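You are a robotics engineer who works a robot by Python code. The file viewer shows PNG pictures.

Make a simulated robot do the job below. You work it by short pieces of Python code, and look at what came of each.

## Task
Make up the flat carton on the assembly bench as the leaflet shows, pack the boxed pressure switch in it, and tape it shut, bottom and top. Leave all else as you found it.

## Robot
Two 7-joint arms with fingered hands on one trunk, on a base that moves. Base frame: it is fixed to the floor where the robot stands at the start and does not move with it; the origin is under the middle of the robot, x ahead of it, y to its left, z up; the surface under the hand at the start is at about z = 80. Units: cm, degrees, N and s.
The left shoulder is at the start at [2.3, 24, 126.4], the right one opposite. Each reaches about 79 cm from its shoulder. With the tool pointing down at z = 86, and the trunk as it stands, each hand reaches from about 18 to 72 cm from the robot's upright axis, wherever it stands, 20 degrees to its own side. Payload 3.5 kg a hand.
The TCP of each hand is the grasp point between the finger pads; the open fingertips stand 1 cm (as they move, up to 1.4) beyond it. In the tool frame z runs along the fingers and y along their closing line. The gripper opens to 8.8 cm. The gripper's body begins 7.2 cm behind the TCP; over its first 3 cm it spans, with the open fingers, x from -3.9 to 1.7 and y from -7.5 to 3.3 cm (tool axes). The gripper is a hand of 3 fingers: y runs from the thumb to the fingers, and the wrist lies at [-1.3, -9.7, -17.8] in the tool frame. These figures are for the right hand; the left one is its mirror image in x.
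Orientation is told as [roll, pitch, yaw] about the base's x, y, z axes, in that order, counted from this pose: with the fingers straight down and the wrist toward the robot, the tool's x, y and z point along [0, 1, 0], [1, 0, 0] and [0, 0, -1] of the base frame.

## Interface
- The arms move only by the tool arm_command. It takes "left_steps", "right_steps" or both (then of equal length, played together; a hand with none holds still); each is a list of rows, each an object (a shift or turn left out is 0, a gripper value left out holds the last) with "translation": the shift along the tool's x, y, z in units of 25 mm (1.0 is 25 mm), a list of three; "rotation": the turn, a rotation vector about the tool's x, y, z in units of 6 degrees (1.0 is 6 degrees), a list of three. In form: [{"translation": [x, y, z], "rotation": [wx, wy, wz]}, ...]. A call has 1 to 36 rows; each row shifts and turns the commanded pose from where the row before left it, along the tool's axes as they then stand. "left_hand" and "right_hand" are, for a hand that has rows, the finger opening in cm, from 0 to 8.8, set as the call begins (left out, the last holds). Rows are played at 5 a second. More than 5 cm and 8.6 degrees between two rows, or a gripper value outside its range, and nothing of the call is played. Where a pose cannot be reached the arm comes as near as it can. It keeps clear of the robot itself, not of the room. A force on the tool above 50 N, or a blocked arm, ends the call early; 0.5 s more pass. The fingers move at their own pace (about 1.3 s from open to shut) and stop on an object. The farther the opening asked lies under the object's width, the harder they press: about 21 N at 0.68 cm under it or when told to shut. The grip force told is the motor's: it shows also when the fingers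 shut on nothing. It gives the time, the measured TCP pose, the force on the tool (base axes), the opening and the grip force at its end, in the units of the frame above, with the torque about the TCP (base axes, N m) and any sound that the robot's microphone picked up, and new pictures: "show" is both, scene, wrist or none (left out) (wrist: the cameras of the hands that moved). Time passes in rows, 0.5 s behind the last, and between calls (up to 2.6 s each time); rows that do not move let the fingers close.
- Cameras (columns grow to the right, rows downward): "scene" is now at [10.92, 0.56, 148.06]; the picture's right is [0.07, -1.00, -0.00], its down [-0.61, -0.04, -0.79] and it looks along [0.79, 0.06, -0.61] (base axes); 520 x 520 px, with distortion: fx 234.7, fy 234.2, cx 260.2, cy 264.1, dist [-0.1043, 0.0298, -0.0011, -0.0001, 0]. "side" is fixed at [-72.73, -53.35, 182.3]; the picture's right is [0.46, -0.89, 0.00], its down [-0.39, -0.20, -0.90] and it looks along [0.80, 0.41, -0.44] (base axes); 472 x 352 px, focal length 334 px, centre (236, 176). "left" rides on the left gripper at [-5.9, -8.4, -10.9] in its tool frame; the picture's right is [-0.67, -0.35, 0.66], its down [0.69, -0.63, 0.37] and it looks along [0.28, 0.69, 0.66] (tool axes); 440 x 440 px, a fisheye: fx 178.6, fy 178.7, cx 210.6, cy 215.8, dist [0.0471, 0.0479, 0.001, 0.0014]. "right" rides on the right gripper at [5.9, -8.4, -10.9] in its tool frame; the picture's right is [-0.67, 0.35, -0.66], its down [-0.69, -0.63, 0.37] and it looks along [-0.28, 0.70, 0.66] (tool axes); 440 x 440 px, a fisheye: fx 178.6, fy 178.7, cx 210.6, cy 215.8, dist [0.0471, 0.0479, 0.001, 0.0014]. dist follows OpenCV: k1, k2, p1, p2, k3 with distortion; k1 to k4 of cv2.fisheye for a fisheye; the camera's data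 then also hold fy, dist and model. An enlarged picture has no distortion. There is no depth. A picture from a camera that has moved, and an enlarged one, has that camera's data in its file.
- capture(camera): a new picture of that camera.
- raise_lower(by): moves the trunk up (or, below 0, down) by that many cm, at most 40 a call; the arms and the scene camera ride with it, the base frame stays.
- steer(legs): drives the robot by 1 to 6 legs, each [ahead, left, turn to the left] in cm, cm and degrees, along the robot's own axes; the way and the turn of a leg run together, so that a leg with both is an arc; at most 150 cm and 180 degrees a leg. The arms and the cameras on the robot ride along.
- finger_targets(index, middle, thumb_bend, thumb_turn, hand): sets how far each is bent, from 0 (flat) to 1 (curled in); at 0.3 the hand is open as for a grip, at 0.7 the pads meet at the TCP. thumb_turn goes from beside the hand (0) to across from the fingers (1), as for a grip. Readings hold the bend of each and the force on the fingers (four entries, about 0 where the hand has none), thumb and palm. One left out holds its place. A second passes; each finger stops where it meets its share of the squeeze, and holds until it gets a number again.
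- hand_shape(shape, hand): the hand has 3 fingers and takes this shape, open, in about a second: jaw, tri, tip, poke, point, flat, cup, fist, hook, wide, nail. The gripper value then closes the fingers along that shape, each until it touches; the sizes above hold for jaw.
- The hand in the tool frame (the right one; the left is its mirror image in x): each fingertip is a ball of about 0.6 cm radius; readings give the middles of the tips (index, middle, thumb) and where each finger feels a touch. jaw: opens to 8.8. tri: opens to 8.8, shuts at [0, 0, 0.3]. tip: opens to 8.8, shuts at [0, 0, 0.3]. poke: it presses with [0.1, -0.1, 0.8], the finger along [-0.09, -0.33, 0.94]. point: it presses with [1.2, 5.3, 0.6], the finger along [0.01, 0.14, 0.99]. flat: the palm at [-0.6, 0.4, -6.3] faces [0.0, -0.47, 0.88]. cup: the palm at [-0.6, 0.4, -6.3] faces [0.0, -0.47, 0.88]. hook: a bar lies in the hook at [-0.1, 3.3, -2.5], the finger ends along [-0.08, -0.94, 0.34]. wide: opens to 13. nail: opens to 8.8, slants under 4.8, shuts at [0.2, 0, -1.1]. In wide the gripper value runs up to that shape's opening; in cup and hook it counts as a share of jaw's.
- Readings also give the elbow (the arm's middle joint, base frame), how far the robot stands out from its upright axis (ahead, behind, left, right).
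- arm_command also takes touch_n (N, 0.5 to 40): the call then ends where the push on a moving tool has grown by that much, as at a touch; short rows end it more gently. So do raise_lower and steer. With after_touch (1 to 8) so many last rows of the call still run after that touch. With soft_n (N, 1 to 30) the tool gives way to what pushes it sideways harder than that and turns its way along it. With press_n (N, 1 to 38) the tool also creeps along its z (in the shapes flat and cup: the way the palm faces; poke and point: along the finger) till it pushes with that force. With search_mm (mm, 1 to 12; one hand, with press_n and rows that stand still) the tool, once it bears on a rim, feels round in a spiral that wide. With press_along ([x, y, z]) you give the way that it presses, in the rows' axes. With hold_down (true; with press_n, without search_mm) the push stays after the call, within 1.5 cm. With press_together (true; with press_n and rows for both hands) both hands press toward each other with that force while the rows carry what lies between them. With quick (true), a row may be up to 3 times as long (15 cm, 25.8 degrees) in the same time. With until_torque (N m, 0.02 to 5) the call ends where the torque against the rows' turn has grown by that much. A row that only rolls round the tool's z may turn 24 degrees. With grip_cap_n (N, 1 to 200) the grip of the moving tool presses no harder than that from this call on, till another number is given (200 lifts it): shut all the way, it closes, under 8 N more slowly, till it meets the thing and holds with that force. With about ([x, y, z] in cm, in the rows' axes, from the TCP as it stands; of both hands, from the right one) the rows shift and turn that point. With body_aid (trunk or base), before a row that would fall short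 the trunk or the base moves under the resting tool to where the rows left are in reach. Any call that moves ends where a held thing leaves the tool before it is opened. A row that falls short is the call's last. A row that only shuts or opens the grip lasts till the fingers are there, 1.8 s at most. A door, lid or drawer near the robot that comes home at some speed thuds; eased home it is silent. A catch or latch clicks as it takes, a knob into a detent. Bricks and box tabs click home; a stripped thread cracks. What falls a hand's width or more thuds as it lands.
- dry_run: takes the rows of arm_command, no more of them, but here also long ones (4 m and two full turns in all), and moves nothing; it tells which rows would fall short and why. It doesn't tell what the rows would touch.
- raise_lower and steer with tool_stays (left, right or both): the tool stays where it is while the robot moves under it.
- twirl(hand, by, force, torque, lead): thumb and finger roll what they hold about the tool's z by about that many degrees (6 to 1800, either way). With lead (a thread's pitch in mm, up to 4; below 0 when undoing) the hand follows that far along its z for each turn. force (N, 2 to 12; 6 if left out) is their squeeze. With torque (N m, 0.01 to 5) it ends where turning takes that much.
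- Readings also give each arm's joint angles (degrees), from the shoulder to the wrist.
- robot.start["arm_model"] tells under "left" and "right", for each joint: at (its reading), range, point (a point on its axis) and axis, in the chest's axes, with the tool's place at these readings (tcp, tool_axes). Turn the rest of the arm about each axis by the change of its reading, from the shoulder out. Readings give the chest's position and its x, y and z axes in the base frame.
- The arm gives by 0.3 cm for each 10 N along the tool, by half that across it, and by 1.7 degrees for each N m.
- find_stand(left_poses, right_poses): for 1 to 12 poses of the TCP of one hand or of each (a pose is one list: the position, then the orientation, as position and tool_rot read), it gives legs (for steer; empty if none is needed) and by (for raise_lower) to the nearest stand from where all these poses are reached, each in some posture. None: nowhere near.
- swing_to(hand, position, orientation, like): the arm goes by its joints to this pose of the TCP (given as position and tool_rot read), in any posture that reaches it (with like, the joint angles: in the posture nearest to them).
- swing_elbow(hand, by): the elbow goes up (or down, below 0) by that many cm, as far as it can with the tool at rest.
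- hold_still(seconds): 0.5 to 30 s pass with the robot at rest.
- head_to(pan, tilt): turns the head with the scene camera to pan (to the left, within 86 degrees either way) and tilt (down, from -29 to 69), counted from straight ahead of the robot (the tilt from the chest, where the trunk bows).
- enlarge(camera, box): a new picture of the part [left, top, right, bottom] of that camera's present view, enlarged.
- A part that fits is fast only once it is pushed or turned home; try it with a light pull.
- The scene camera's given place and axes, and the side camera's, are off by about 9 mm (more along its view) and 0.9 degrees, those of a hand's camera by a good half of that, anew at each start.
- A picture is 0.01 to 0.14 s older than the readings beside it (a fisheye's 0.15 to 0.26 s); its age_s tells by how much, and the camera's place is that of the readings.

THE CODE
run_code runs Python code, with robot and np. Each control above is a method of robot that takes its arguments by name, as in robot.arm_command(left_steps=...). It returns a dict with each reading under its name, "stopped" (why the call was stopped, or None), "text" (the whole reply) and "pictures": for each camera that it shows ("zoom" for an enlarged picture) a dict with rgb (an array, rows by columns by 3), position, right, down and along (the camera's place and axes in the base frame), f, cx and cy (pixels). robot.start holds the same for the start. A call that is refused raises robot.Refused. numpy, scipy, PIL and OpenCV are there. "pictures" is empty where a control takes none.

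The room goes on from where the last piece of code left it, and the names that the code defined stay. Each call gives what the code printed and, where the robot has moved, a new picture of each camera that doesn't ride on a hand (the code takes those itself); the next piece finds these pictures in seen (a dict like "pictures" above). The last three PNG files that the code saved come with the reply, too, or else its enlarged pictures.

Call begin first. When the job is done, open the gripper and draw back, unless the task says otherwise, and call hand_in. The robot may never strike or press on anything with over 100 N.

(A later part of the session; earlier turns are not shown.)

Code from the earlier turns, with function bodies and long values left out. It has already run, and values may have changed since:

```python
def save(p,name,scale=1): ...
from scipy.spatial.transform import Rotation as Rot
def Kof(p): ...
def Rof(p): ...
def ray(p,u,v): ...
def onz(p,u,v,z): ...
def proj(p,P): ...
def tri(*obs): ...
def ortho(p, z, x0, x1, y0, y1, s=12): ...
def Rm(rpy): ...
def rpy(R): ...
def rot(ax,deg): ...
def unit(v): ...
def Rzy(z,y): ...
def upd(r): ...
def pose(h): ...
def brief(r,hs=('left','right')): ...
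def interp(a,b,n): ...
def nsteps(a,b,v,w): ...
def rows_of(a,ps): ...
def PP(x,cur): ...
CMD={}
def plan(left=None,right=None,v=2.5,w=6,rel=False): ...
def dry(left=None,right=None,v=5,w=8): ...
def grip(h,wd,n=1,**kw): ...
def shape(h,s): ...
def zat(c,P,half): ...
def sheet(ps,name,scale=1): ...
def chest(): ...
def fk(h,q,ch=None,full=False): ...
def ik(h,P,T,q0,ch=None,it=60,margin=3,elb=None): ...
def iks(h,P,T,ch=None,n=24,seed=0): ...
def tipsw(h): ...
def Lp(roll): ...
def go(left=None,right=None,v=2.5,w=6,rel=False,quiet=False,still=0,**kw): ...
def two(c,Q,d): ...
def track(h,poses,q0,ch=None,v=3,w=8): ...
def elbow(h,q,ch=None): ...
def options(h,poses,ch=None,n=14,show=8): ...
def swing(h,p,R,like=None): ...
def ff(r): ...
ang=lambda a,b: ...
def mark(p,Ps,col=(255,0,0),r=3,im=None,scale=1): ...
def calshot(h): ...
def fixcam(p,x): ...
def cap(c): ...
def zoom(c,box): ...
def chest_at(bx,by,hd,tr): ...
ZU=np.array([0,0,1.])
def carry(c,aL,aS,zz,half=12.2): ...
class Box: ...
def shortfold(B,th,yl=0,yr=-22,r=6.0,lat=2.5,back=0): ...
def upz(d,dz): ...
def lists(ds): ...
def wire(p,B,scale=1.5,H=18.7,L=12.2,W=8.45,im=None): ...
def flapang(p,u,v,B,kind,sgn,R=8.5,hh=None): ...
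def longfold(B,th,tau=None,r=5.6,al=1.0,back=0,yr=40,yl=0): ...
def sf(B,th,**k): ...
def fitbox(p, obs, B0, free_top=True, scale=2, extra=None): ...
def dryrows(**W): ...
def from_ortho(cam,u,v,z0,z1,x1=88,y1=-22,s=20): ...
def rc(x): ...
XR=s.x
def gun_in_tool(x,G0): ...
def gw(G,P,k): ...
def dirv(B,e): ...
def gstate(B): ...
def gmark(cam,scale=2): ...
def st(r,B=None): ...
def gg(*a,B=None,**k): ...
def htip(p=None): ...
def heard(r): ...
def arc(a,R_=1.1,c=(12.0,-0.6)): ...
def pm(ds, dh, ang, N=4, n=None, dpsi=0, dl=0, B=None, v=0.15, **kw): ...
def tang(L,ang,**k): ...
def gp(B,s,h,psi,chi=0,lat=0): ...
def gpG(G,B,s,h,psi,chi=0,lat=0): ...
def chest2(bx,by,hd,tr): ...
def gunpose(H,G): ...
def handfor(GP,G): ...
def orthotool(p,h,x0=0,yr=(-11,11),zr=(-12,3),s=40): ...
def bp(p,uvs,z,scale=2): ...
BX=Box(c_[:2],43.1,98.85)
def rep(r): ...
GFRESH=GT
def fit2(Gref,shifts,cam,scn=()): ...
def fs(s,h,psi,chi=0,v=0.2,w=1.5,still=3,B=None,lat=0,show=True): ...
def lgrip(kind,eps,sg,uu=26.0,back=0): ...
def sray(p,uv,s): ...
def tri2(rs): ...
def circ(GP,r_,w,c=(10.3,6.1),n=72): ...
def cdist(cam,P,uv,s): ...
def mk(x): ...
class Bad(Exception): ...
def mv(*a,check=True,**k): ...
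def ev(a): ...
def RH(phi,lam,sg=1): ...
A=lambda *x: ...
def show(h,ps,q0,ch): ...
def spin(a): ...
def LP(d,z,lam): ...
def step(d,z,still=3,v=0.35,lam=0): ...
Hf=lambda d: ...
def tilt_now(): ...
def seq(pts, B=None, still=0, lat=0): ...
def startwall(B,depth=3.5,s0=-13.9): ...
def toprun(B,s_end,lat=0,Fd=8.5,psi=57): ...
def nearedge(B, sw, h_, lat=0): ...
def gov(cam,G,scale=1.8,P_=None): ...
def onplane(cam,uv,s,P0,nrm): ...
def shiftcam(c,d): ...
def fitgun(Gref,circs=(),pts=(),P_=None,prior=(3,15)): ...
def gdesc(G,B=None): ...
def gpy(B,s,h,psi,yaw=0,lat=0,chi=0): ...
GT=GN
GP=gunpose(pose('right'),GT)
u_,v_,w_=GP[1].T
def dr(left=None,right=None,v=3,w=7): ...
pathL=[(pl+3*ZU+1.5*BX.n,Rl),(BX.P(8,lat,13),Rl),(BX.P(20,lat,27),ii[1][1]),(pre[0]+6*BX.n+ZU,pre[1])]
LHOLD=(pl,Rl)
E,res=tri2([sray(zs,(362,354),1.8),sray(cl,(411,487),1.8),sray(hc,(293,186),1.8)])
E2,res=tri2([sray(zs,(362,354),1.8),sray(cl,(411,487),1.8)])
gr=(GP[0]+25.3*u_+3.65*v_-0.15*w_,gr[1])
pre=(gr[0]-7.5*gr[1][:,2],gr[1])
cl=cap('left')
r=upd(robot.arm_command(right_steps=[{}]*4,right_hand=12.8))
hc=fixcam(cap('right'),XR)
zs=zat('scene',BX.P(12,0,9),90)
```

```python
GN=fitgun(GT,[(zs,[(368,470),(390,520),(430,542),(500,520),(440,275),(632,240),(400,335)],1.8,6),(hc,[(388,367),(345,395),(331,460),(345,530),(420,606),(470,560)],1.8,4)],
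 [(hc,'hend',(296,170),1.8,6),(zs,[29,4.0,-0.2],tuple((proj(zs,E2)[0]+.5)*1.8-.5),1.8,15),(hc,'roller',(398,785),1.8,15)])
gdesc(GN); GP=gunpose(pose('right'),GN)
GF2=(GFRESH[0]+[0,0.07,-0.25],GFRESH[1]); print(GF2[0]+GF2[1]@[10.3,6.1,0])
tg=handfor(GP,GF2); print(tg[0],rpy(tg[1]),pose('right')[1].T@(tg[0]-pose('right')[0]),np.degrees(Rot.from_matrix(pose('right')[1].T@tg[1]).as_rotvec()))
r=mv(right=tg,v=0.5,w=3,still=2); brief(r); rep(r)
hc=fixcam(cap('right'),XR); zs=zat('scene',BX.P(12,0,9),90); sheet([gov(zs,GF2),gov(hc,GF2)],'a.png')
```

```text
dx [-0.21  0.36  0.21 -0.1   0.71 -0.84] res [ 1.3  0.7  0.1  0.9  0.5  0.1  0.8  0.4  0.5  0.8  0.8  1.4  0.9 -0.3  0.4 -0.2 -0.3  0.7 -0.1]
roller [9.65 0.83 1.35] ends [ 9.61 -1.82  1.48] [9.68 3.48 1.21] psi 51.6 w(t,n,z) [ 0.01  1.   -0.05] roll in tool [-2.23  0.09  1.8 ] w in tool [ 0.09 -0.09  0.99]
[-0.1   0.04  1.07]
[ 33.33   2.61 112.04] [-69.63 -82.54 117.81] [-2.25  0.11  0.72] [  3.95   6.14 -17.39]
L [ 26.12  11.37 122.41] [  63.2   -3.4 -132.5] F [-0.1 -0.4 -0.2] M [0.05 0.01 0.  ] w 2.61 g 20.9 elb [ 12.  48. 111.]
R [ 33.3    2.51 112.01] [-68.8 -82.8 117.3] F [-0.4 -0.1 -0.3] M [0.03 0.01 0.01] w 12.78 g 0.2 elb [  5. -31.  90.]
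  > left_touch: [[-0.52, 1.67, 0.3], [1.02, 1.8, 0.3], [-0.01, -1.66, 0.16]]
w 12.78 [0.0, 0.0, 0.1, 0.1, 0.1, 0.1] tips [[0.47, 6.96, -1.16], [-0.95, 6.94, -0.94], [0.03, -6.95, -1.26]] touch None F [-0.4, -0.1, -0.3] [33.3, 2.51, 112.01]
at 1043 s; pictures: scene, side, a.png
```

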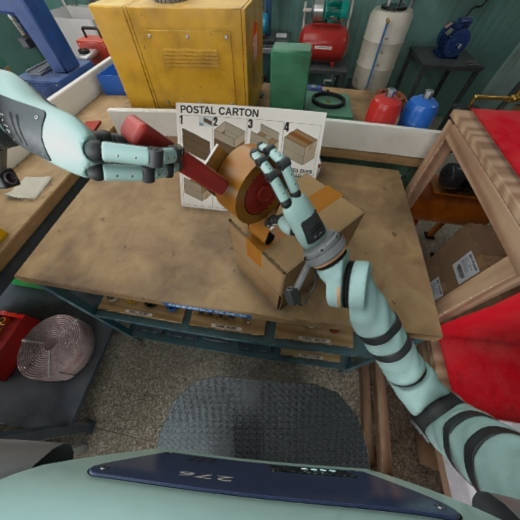

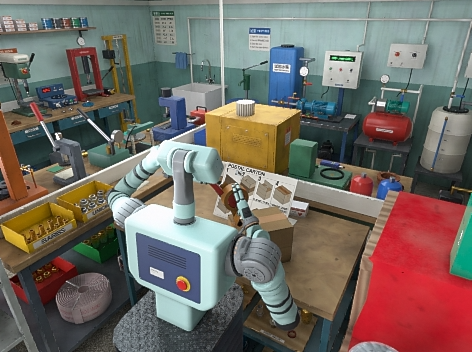

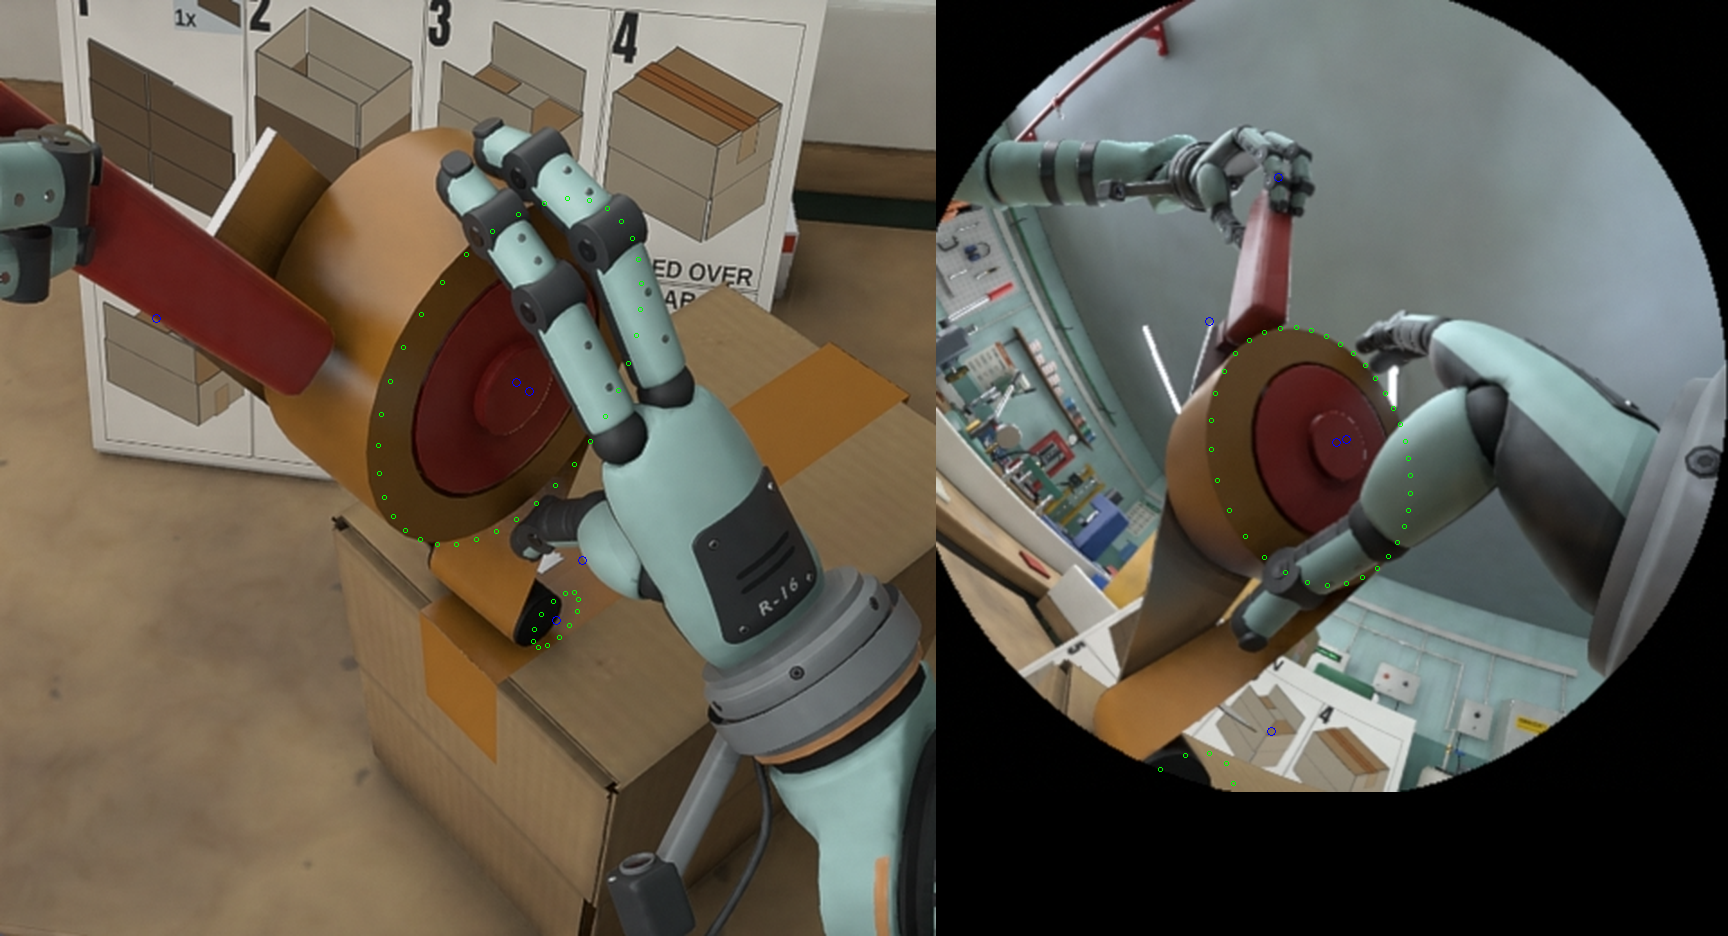

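```python
r=upd(robot.arm_command(right_steps=[{}]*2,right_hand=11.5)); rep(r)
r=upd(robot.arm_command(right_steps=[{}]*5,right_hand=0)); rep(r); brief(r); print(r['left_finger forces'])
hc=fixcam(cap('right'),XR); zs=zat('scene',BX.P(12,0,9),90); sheet([gov(zs,GF2),gov(hc,GF2)],'a.png')
```

```text
w 11.48 [1.0, 0.0, 0.0, 0.1, 0.9, 0.0] tips [[0.46, 6.04, -0.49], [-0.89, 6.1, -0.32], [0.03, -6.15, -0.59]] touch [[0.34, 5.42, -1.27], None, [-0.13, -5.32, -1.13]] F [-0.1, -0.2, 0.5] [33.3, 2.5, 112.01]
w 10.58 [11.1, 7.8, 0.0, 0.0, 18.2, 0.1] tips [[0.54, 5.76, -0.23], [-1.05, 5.59, 0.05], [-0.07, -5.79, -0.33]] touch [[0.49, 5.43, -1.1], [-0.9, 5.3, 0.01], [-0.01, -5.29, -0.87]] F [0.2, -0.6, -0.3] [33.3, 2.5, 112.02]
L [ 26.14  11.36 122.42] [  63.2   -3.4 -132.4] F [ 0.3  0.3 -0.1] M [ 0.05 -0.02  0.04] w 2.61 g 21.2 elb [ 12.  48. 111.]
R [ 33.3    2.5  112.02] [-69.5 -82.7 118. ] F [ 0.2 -0.6 -0.3] M [ 0.01 -0.1   0.01] w 10.58 g 21.8 elb [  5. -31.  90.]
  > left_touch: [[-0.54, 1.72, 0.32], [1.0, 1.77, 0.28], [-0.11, -1.73, 0.21]]
  > right_touch: [[0.49, 5.43, -1.1], [-0.9, 5.3, 0.01], [-0.01, -5.29, -0.87]]
[13.1, 6.5, 0.0, 0.1, 20.1, 0.0]
at 1046 s; pictures: scene, side, a.png
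```

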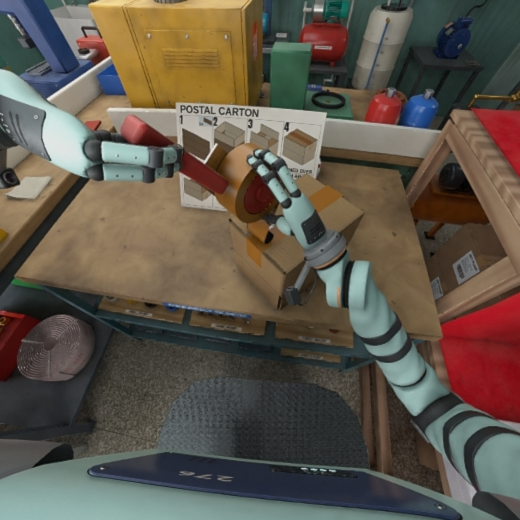

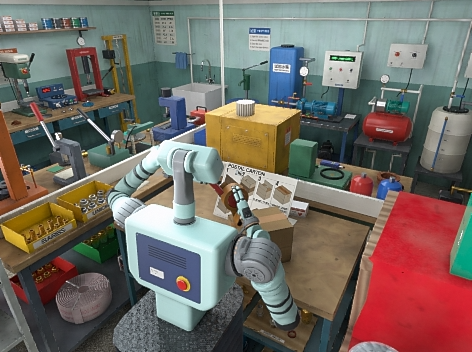

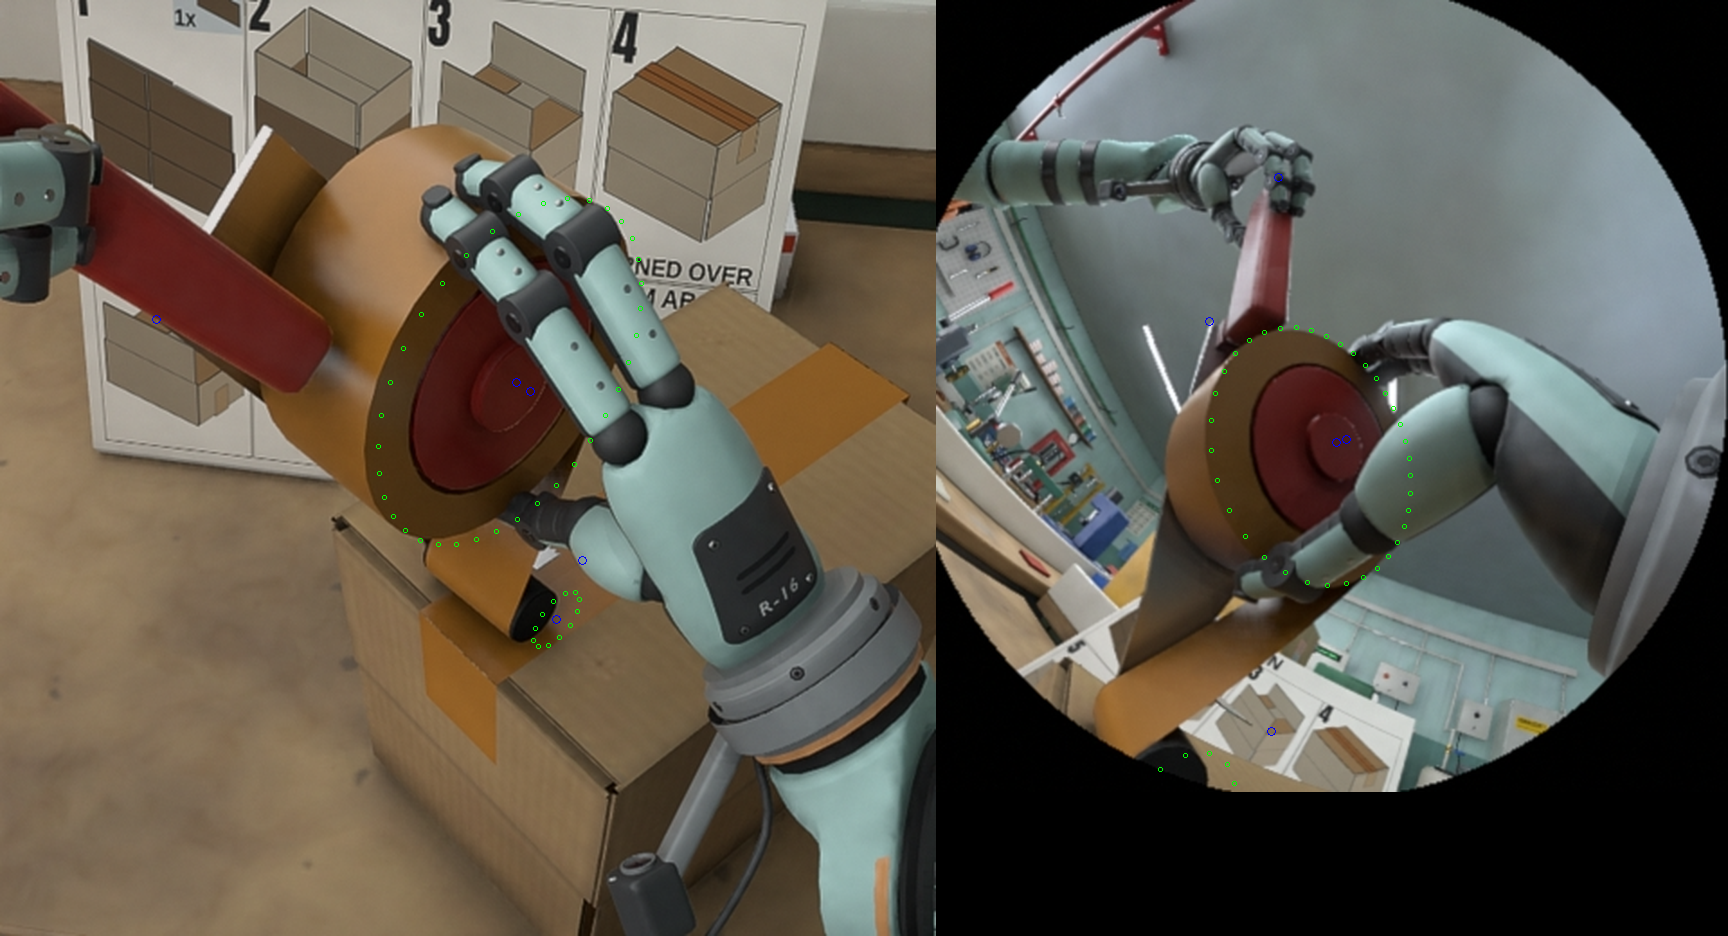

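```python
GT=GF2
back=[pre]+pathL[::-1]
print(dr(back))
if 'every row' in dr(back):
    r=upd(robot.arm_command(left_steps=[{}]*4,left_hand=7.0)); CMD.pop('left',None); rep(r)
    r=mv(left=back[:2],v=1.5); brief(r)
    print(dr(back[2:]))
    r=mv(left=back[2:],v=3,w=7,left_hand=0); brief(r); rep(r); print(r['left_joint angles'])
cl=cap('left'); hc=fixcam(cap('right'),XR); sheet([mark(cl,circ(gunpose(pose('right'),GT),1.25,2.65,c=(0,0),n=12),scale=1.8),gov(hc,GT)],'a.png')
```

```text
every row is in reach
w 10.47 [11.4, 9.0, 0.1, 0.1, 18.8, 0.0] tips [[0.53, 5.74, -0.33], [-0.93, 5.59, -0.05], [-0.07, -5.79, -0.33]] touch [[0.42, 5.27, -1.09], [-0.89, 5.29, 0.05], [-0.15, -5.3, -1.03]] F [0.5, 1.5, 1.3] [33.29, 2.52, 112.04]
L [ 25.3   20.65 126.37] [  62.5   -3.7 -133. ] F [ 0.2 -0.5 -0.3] M [-0.01  0.01 -0.02] w 7.14 g 0.0 elb [  8.  50. 112.]
R [ 33.29   2.52 112.05] [-70.4 -82.5 118.8] F [0.5 0.1 0.6] M [-0.06 -0.14  0.01] w 10.43 g 20.8 elb [  5. -31.  90.]
  > right_touch: [[0.5, 5.24, -1.13], [-0.91, 5.32, 0.06], [0.01, -5.28, -0.95]]
every row is in reach
L [ 43.99   3.14 102.64] [ -0.3 -18.9 -94.4] F [0.5 0.  0.9] M [-0.01 -0.05 -0.03] w 0.0 g 21.5 elb [ 24.  35. 112.]
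R [ 33.32   2.6  111.93] [-71.3 -82.6 119.9] F [-0.4 -0.1  3.3] M [ 0.01 -0.18  0.01] w 10.32 g 20.7 elb [  5. -31.  90.]
  > right_touch: [[0.47, 5.28, -0.99], [-0.93, 5.24, 0.12], [-0.03, -5.28, -0.9]]
w 10.32 [10.2, 10.3, 0.0, 0.0, 15.9, 0.0] tips [[0.48, 5.64, -0.33], [-0.87, 5.52, 0.14], [0.06, -5.82, -0.22]] touch [[0.47, 5.28, -0.99], [-0.93, 5.24, 0.12], [-0.03, -5.28, -0.9]] F [-0.4, -0.1, 3.3] [33.32, 2.6, 111.93]
[68.0, 41.1, -45.7, 78.7, 136.8, -79.1, -33.2]
at 1055 s; pictures: scene, side, a.png
```

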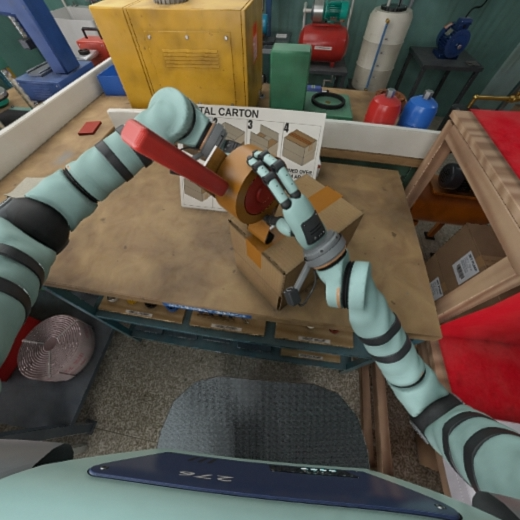

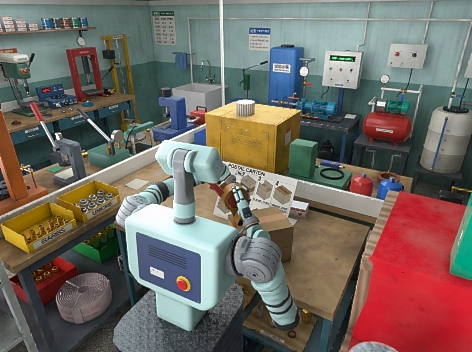

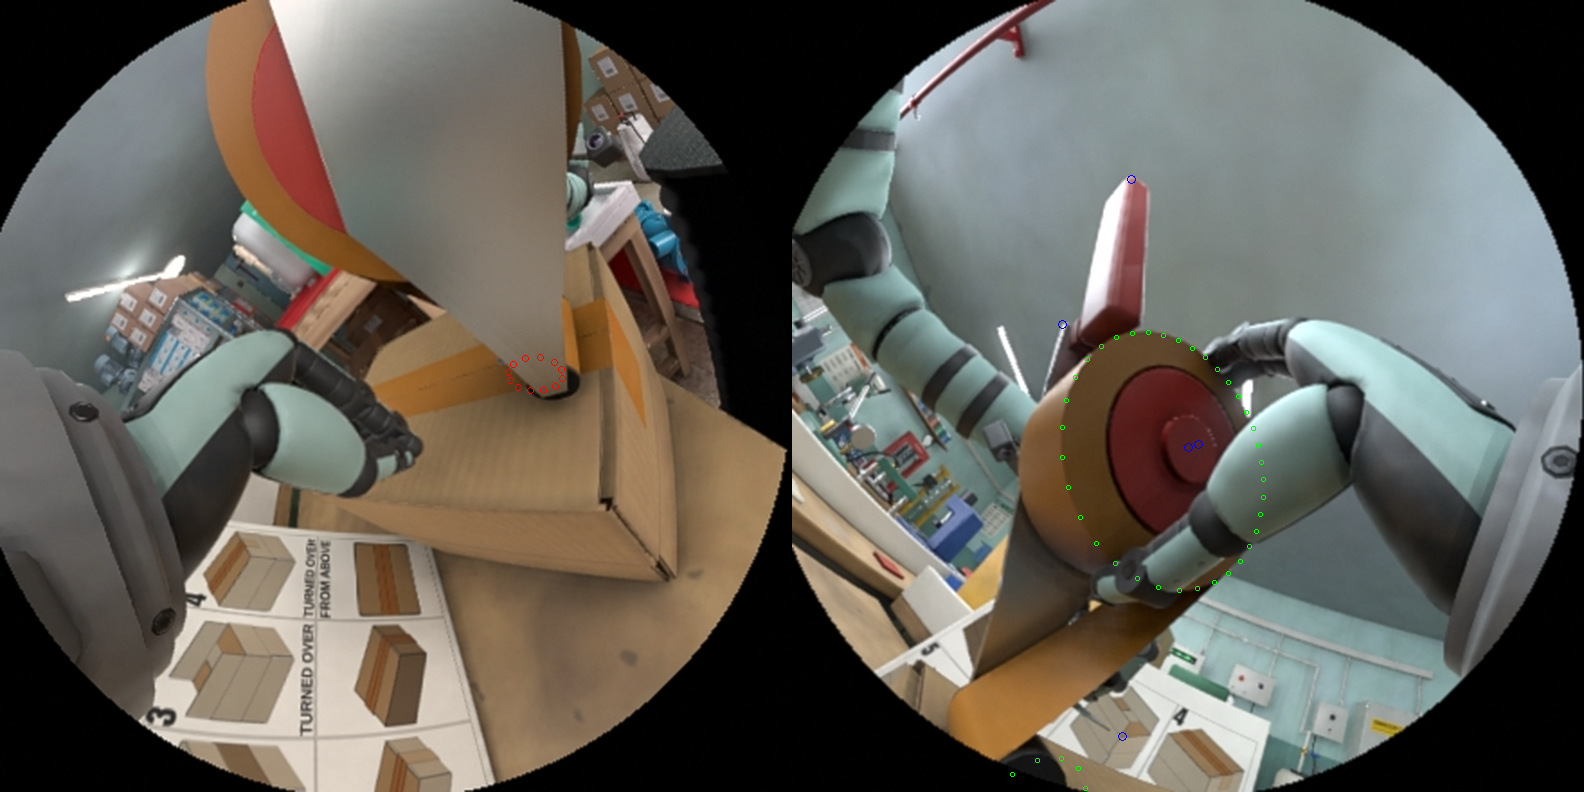

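```python
p,R=pose('right'); r=mv(right=(p+0.5*ZU,R),still=1); st(r)
r=mv(left=(LHOLD[0]+0.7*ZU,LHOLD[1]),v=1,still=2); dz=0.7
for i in range(8):
    f=r['left_mean force'][2]; print(round(dz,2),f)
    if f>10.5: break
    dz-=0.3 if f<1 else float(np.clip((12-f)/28,0.08,0.3))
    r=mv(left=(LHOLD[0]+dz*ZU,LHOLD[1]),rel=True,still=3,check=False)
st(r); rep(r)
zl=zat('left',BX.P(11,0,1),70); zl2=shiftcam(zl,-0.5*BX.t-0.2*BX.n); zs=zat('scene',BX.P(11,0,3),45)
sheet([mark(zl2,circ(gunpose(pose('right'),GT),1.25,2.65,c=(0,0),n=12),scale=1.8),gov(zs,GT)],'a.png')
```

```text
gun [ 9.7   0.74  1.7  51.77] F t,n,z [-0.63 -0.09  1.  ] M [ 0.09 -0.05  0.01] L [-0.13 -0.29 -0.5 ] touch [[0.43, 5.22, -0.88], [-0.9, 5.09, 0.14], [0.09, -5.51, -0.94]] elb [  5. -31.  91.]
0.7 -0.07
0.4 -0.06
0.1 2.37
-0.2 8.16
-0.34 10.27
-0.42 12.63
gun [ 9.64  0.58  1.64 51.66] F t,n,z [-0.65  0.47 -0.6 ] M [ 0.08 -0.05 -0.03] L [ 0.14  0.15 12.5 ] touch [[0.42, 5.18, -0.89], [-0.88, 5.13, 0.17], [0.01, -5.47, -0.98]] elb [  5. -31.  91.]
w 10.32 [7.6, 9.5, 0.0, 0.0, 20.6, 0.0] tips [[0.55, 5.56, -0.34], [-0.89, 5.47, 0.31], [0.11, -5.86, -0.38]] touch [[0.42, 5.18, -0.89], [-0.88, 5.13, 0.17], [0.01, -5.47, -0.98]] F [0.8, -0.1, -4.9] [33.19, 2.42, 112.34]
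at 1062 s; pictures: scene, side, a.png
```

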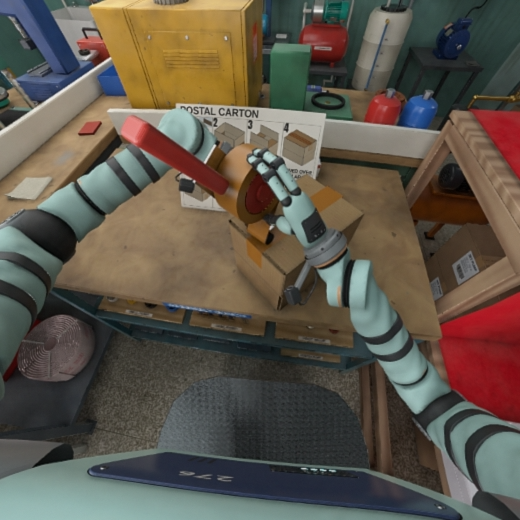

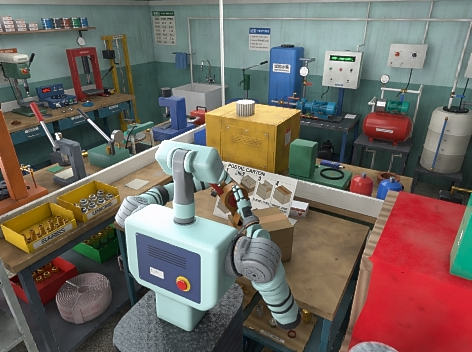

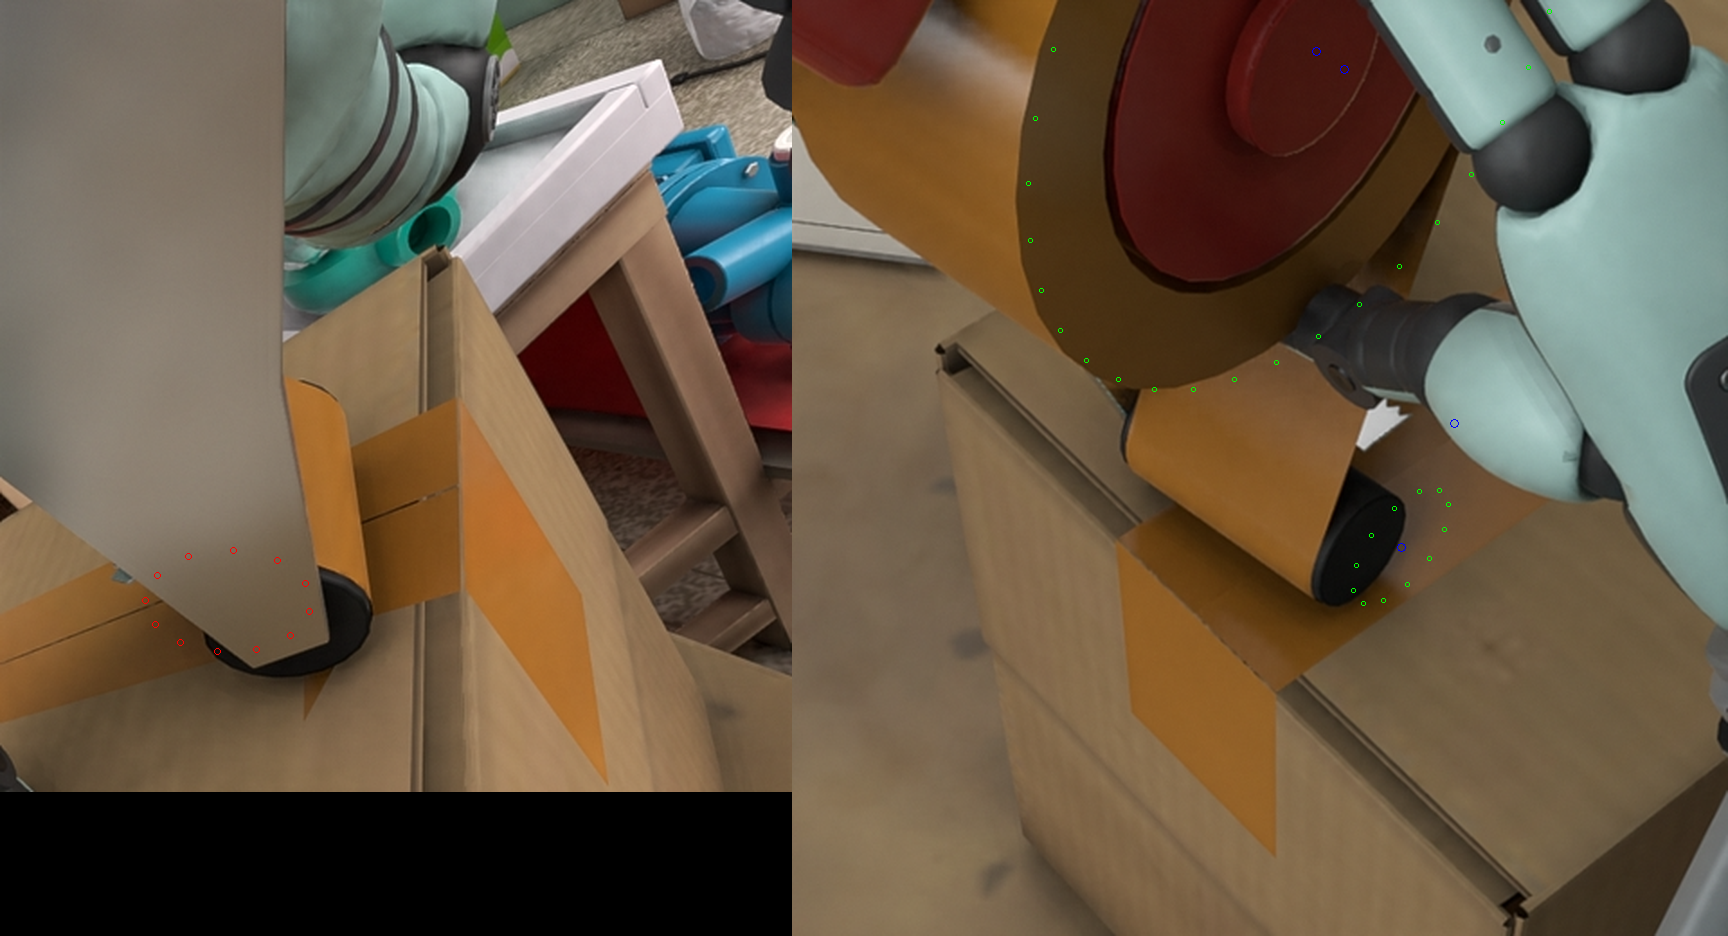

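```python
P_=pose('right'); GP=gunpose(P_,GT); GT=(P_[1].T@(GP[0]+0.6*BX.t+0.45*BX.n-P_[0]),GT[1]); gdesc(GT); LAT=0.55
print(dr(right=[gp(BX,*x,lat=LAT) for x in [(11.5,1.3,54),(13.8,1,42),(13.9,-1,40),(13.6,-5.2,40),(13.6,-5.2,51),(17,-4,51)]]))
CMD.pop('right',None)
r=seq([(10.8,1.75,54,3)],lat=LAT); h_=1.45
for i in range(10):
    r=seq([(10.8,h_,54,1)],still=2,lat=LAT); f=r['f'][1]
    if f>4.5 or 'snap' in heard(r): break
    h_-=0.2 if f<1 else float(np.clip((5.5-f)/25,0.06,0.15))
if 'snap' in heard(r): raise Bad('snap')
r=seq([(11.6,h_-0.03,54,3)],still=2,lat=LAT)
if r['f'][1]<3.8: r=seq([(11.6,h_-0.13,54,1)],still=2,lat=LAT)
r=seq([(11.7,h_+0.5,54,1),(12.9,h_+0.45,47,3),(13.9,0.8,41,3),(14.4,-0.9,39,3)],still=2,lat=LAT)
zl=zat('left',BX.P(12,0,-1),70); zl2=shiftcam(zl,-0.5*BX.t-0.2*BX.n); zs=zat('scene',BX.P(13,0,1),45)
sheet([mark(zl2,circ(gunpose(pose('right'),GT),1.25,2.65,c=(0,0),n=12),scale=1.8),gov(zs,GT)],'a.png')
```

```text
roller [10.24  1.03  1.64] ends [10.19 -1.61  1.78] [10.29  3.68  1.5 ] psi 51.7 w(t,n,z) [ 0.02  1.   -0.05] roll in tool [0.48 0.13 1.54] w in tool [-0.01 -0.01  1.  ]
every row is in reach
seq -> (10.8, 1.75, 54) at [10.78  0.7   1.92 53.95] Ft,n,z [ 1.1  0.2 -0.3] w 10.32 th [-0.08, -5.42, -0.98] 
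seq -> (10.8, 1.45, 54) at [10.94  0.74  1.54 53.95] Ft,n,z [-0.  -0.   0.3] w 10.32 th [-0.09, -5.36, -0.97] 
seq -> (10.8, 1.25, 54) at [11.02  0.78  1.5  54.16] Ft,n,z [ 0.6 -0.7  6.8] w 10.26 th [-0.14, -5.46, -0.96] heard: rip
seq -> (11.6, 1.22, 54) at [11.68  0.73  1.52 53.87] Ft,n,z [-0.8  0.1  7.9] w 10.26 th [-0.21, -5.39, -0.9] 
seq -> (14.4, -0.9, 39) at [14.67  0.82 -0.84 39.25] Ft,n,z [-0.3  0.  -0.1] w 10.25 th [0.01, -5.42, -0.85]
at 1069 s; pictures: scene, side, a.png
```

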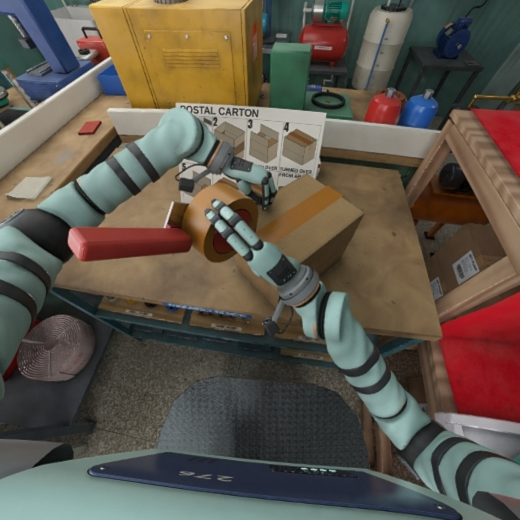

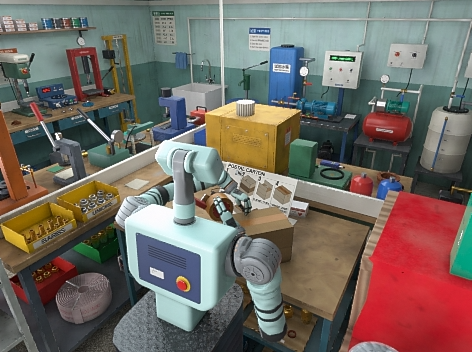

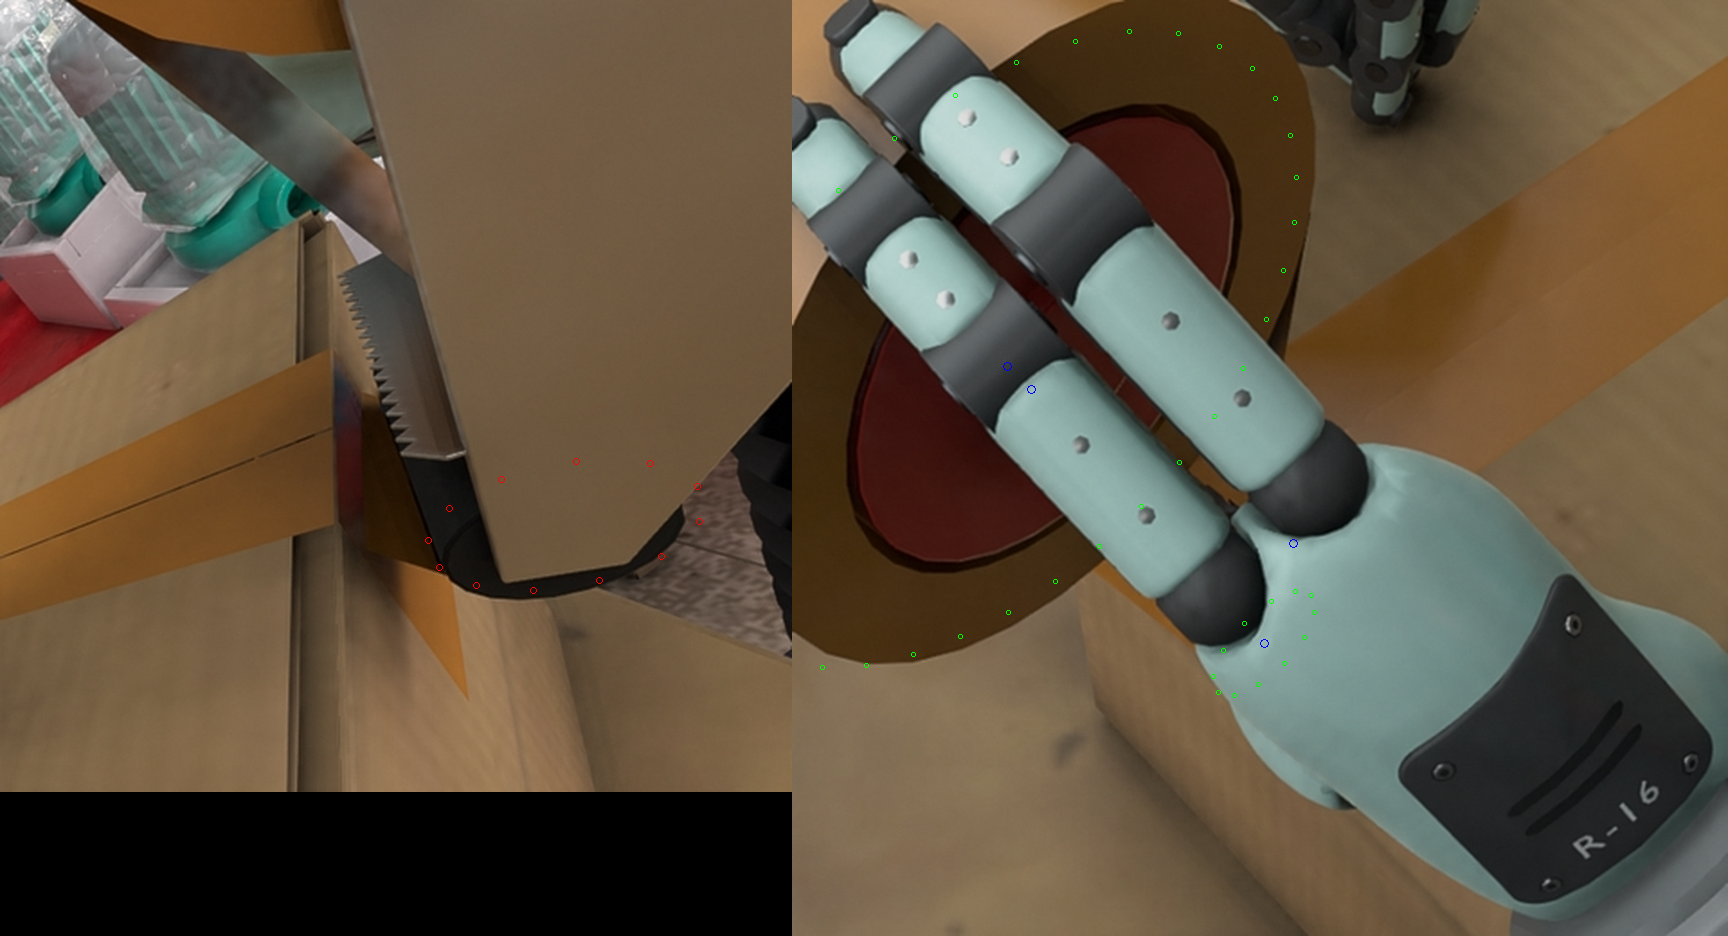

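```python
s_=13.8
for i in range(8):
    r=seq([(s_,-0.9,39,1)],still=2,lat=LAT); f=r['f'][0]
    if f>3.9 or 'snap' in heard(r) or s_<12.7: break
    s_-=0.25 if f<0.6 else float(np.clip((4.4-f)/7,0.08,0.3))
print(r['right_moment']@BX.n, r['right_finger forces'])
zl=zat('left',BX.P(12,0,-1),70); zl2=shiftcam(zl,-0.5*BX.t-0.2*BX.n); hc=fixcam(cap('right'),XR)
sheet([mark(zl2,circ(gunpose(pose('right'),GT),1.25,2.65,c=(0,0),n=12),scale=1.8),gov(hc,GF2)],'a.png')
```

```text
seq -> (13.8, -0.9, 39) at [14.05  0.67 -0.76 39.45] Ft,n,z [1.1 0.1 0.5] w 10.3 th [0.02, -5.38, -0.91] 
seq -> (13.5, -0.9, 39) at [13.82  0.71 -0.86 39.75] Ft,n,z [ 1.8 -0.1  0.4] w 10.31 th [0.08, -5.49, -0.89] 
seq -> (13.2, -0.9, 39) at [13.55  0.73 -0.72 39.85] Ft,n,z [ 2.8 -0.3  0.3] w 10.31 th [0.22, -5.37, -0.93] 
seq -> (12.970042311021576, -0.9, 39) at [13.45  0.72 -0.87 40.04] Ft,n,z [ 3.9 -0.5  0.6] w 10.29 th [0.2, -5.41, -0.94] heard: rip
seq -> (12.890042311021576, -0.9, 39) at [13.29  0.73 -0.71 40.05] Ft,n,z [ 4.3 -0.   0.8] w 10.21 th [0.18, -5.6, -0.98] 
0.45511284627289367 [4.8, 9.9, 0.0, 0.0, 17.4, 0.0]
at 1072 s; pictures: scene, side, a.png
```

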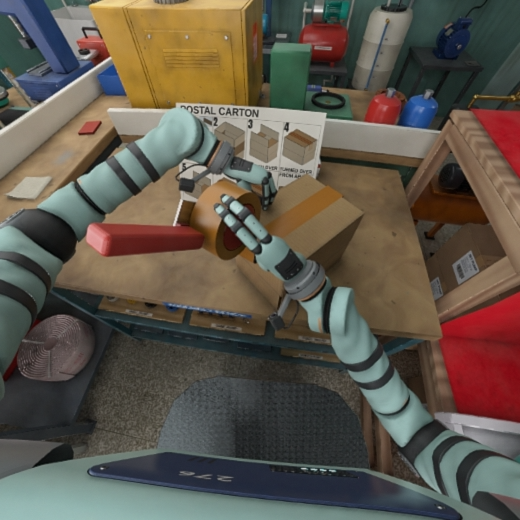

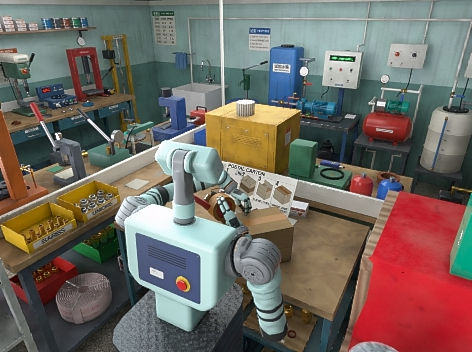

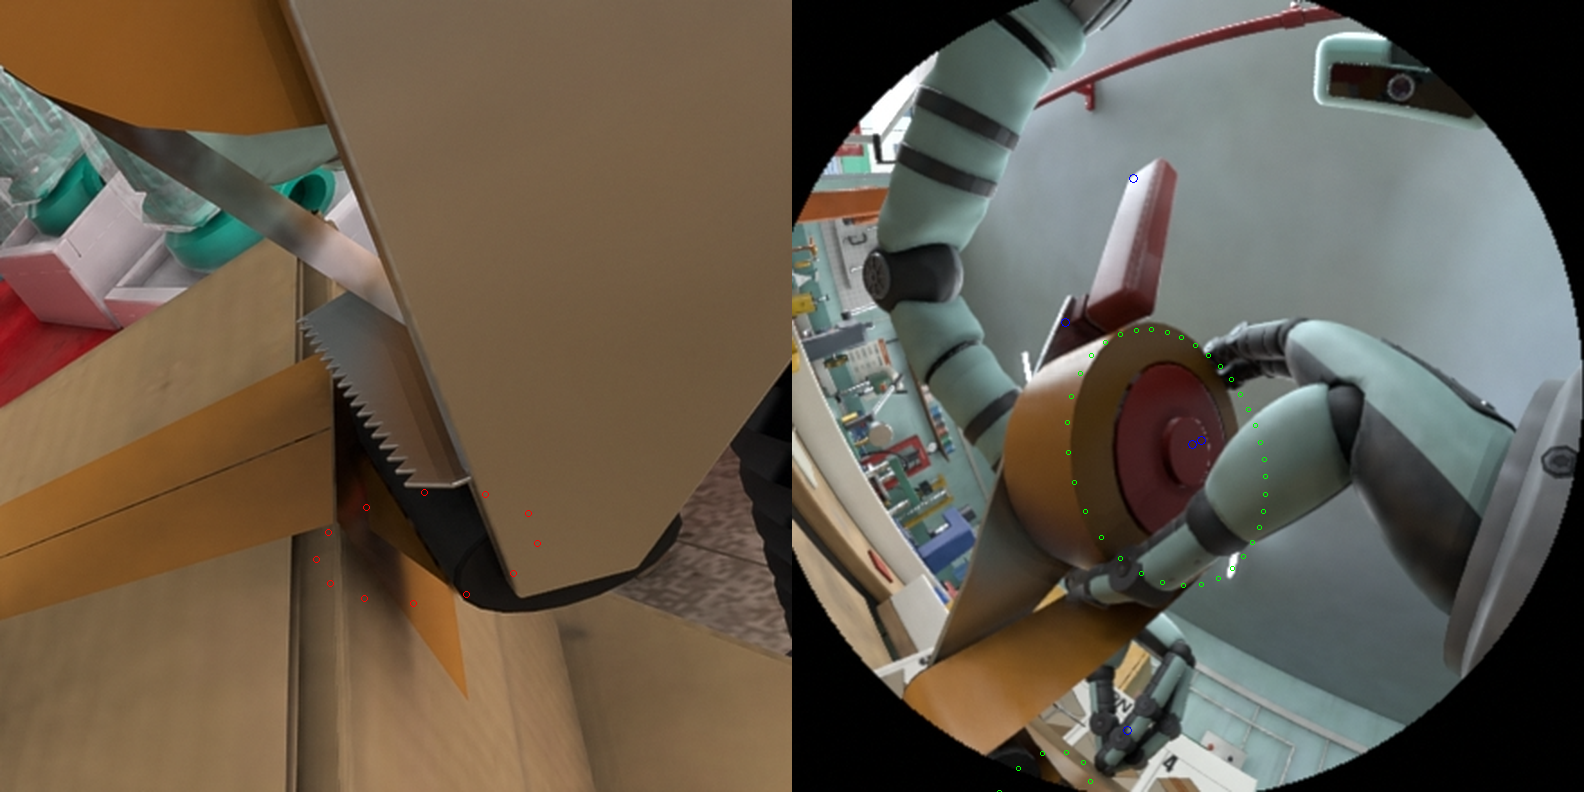

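```python
for hh in (-2.0,-3.1,-4.2,-5.0):
    r=seq([(s_,hh,38.5,3)],still=2,lat=LAT); f=r['f'][0]
    if 'snap' in heard(r): break
    if r['f'][1]>2.5: print('vertical contact'); break
    for i in range(3):
        if f>3.7: break
        s_-=float(np.clip((4.3-f)/6,0.08,0.25)); r=seq([(s_,hh,38.5,1)],still=2,lat=LAT); f=r['f'][0]
    if f>4.9: s_+=0.1
print(r['right_moment']@BX.n, r['right_finger forces'])
zl=zat('left',BX.P(12,0,-3),70); zl2=shiftcam(zl,-0.5*BX.t-0.2*BX.n); hc=fixcam(cap('right'),XR)
sheet([mark(zl2,circ(gunpose(pose('right'),GT),1.25,2.65,c=(0,0),n=12),scale=1.8),gov(hc,GF2)],'a.png')
```

```text
seq -> (12.890042311021576, -2.0, 38.5) at [13.35  0.89 -1.91 39.55] Ft,n,z [5.2 0.2 0.7] w 10.21 th [0.13, -5.4, -0.79] heard: rip
seq -> (12.990042311021575, -3.1, 38.5) at [13.48  0.69 -2.88 39.65] Ft,n,z [ 6.5 -0.1  3.7] w 10.25 th [0.02, -5.4, -0.87] heard: snap
0.47654882954211675 [6.2, 11.9, 0.1, 0.0, 16.8, 0.0]
at 1075 s; pictures: scene, side, a.png
```

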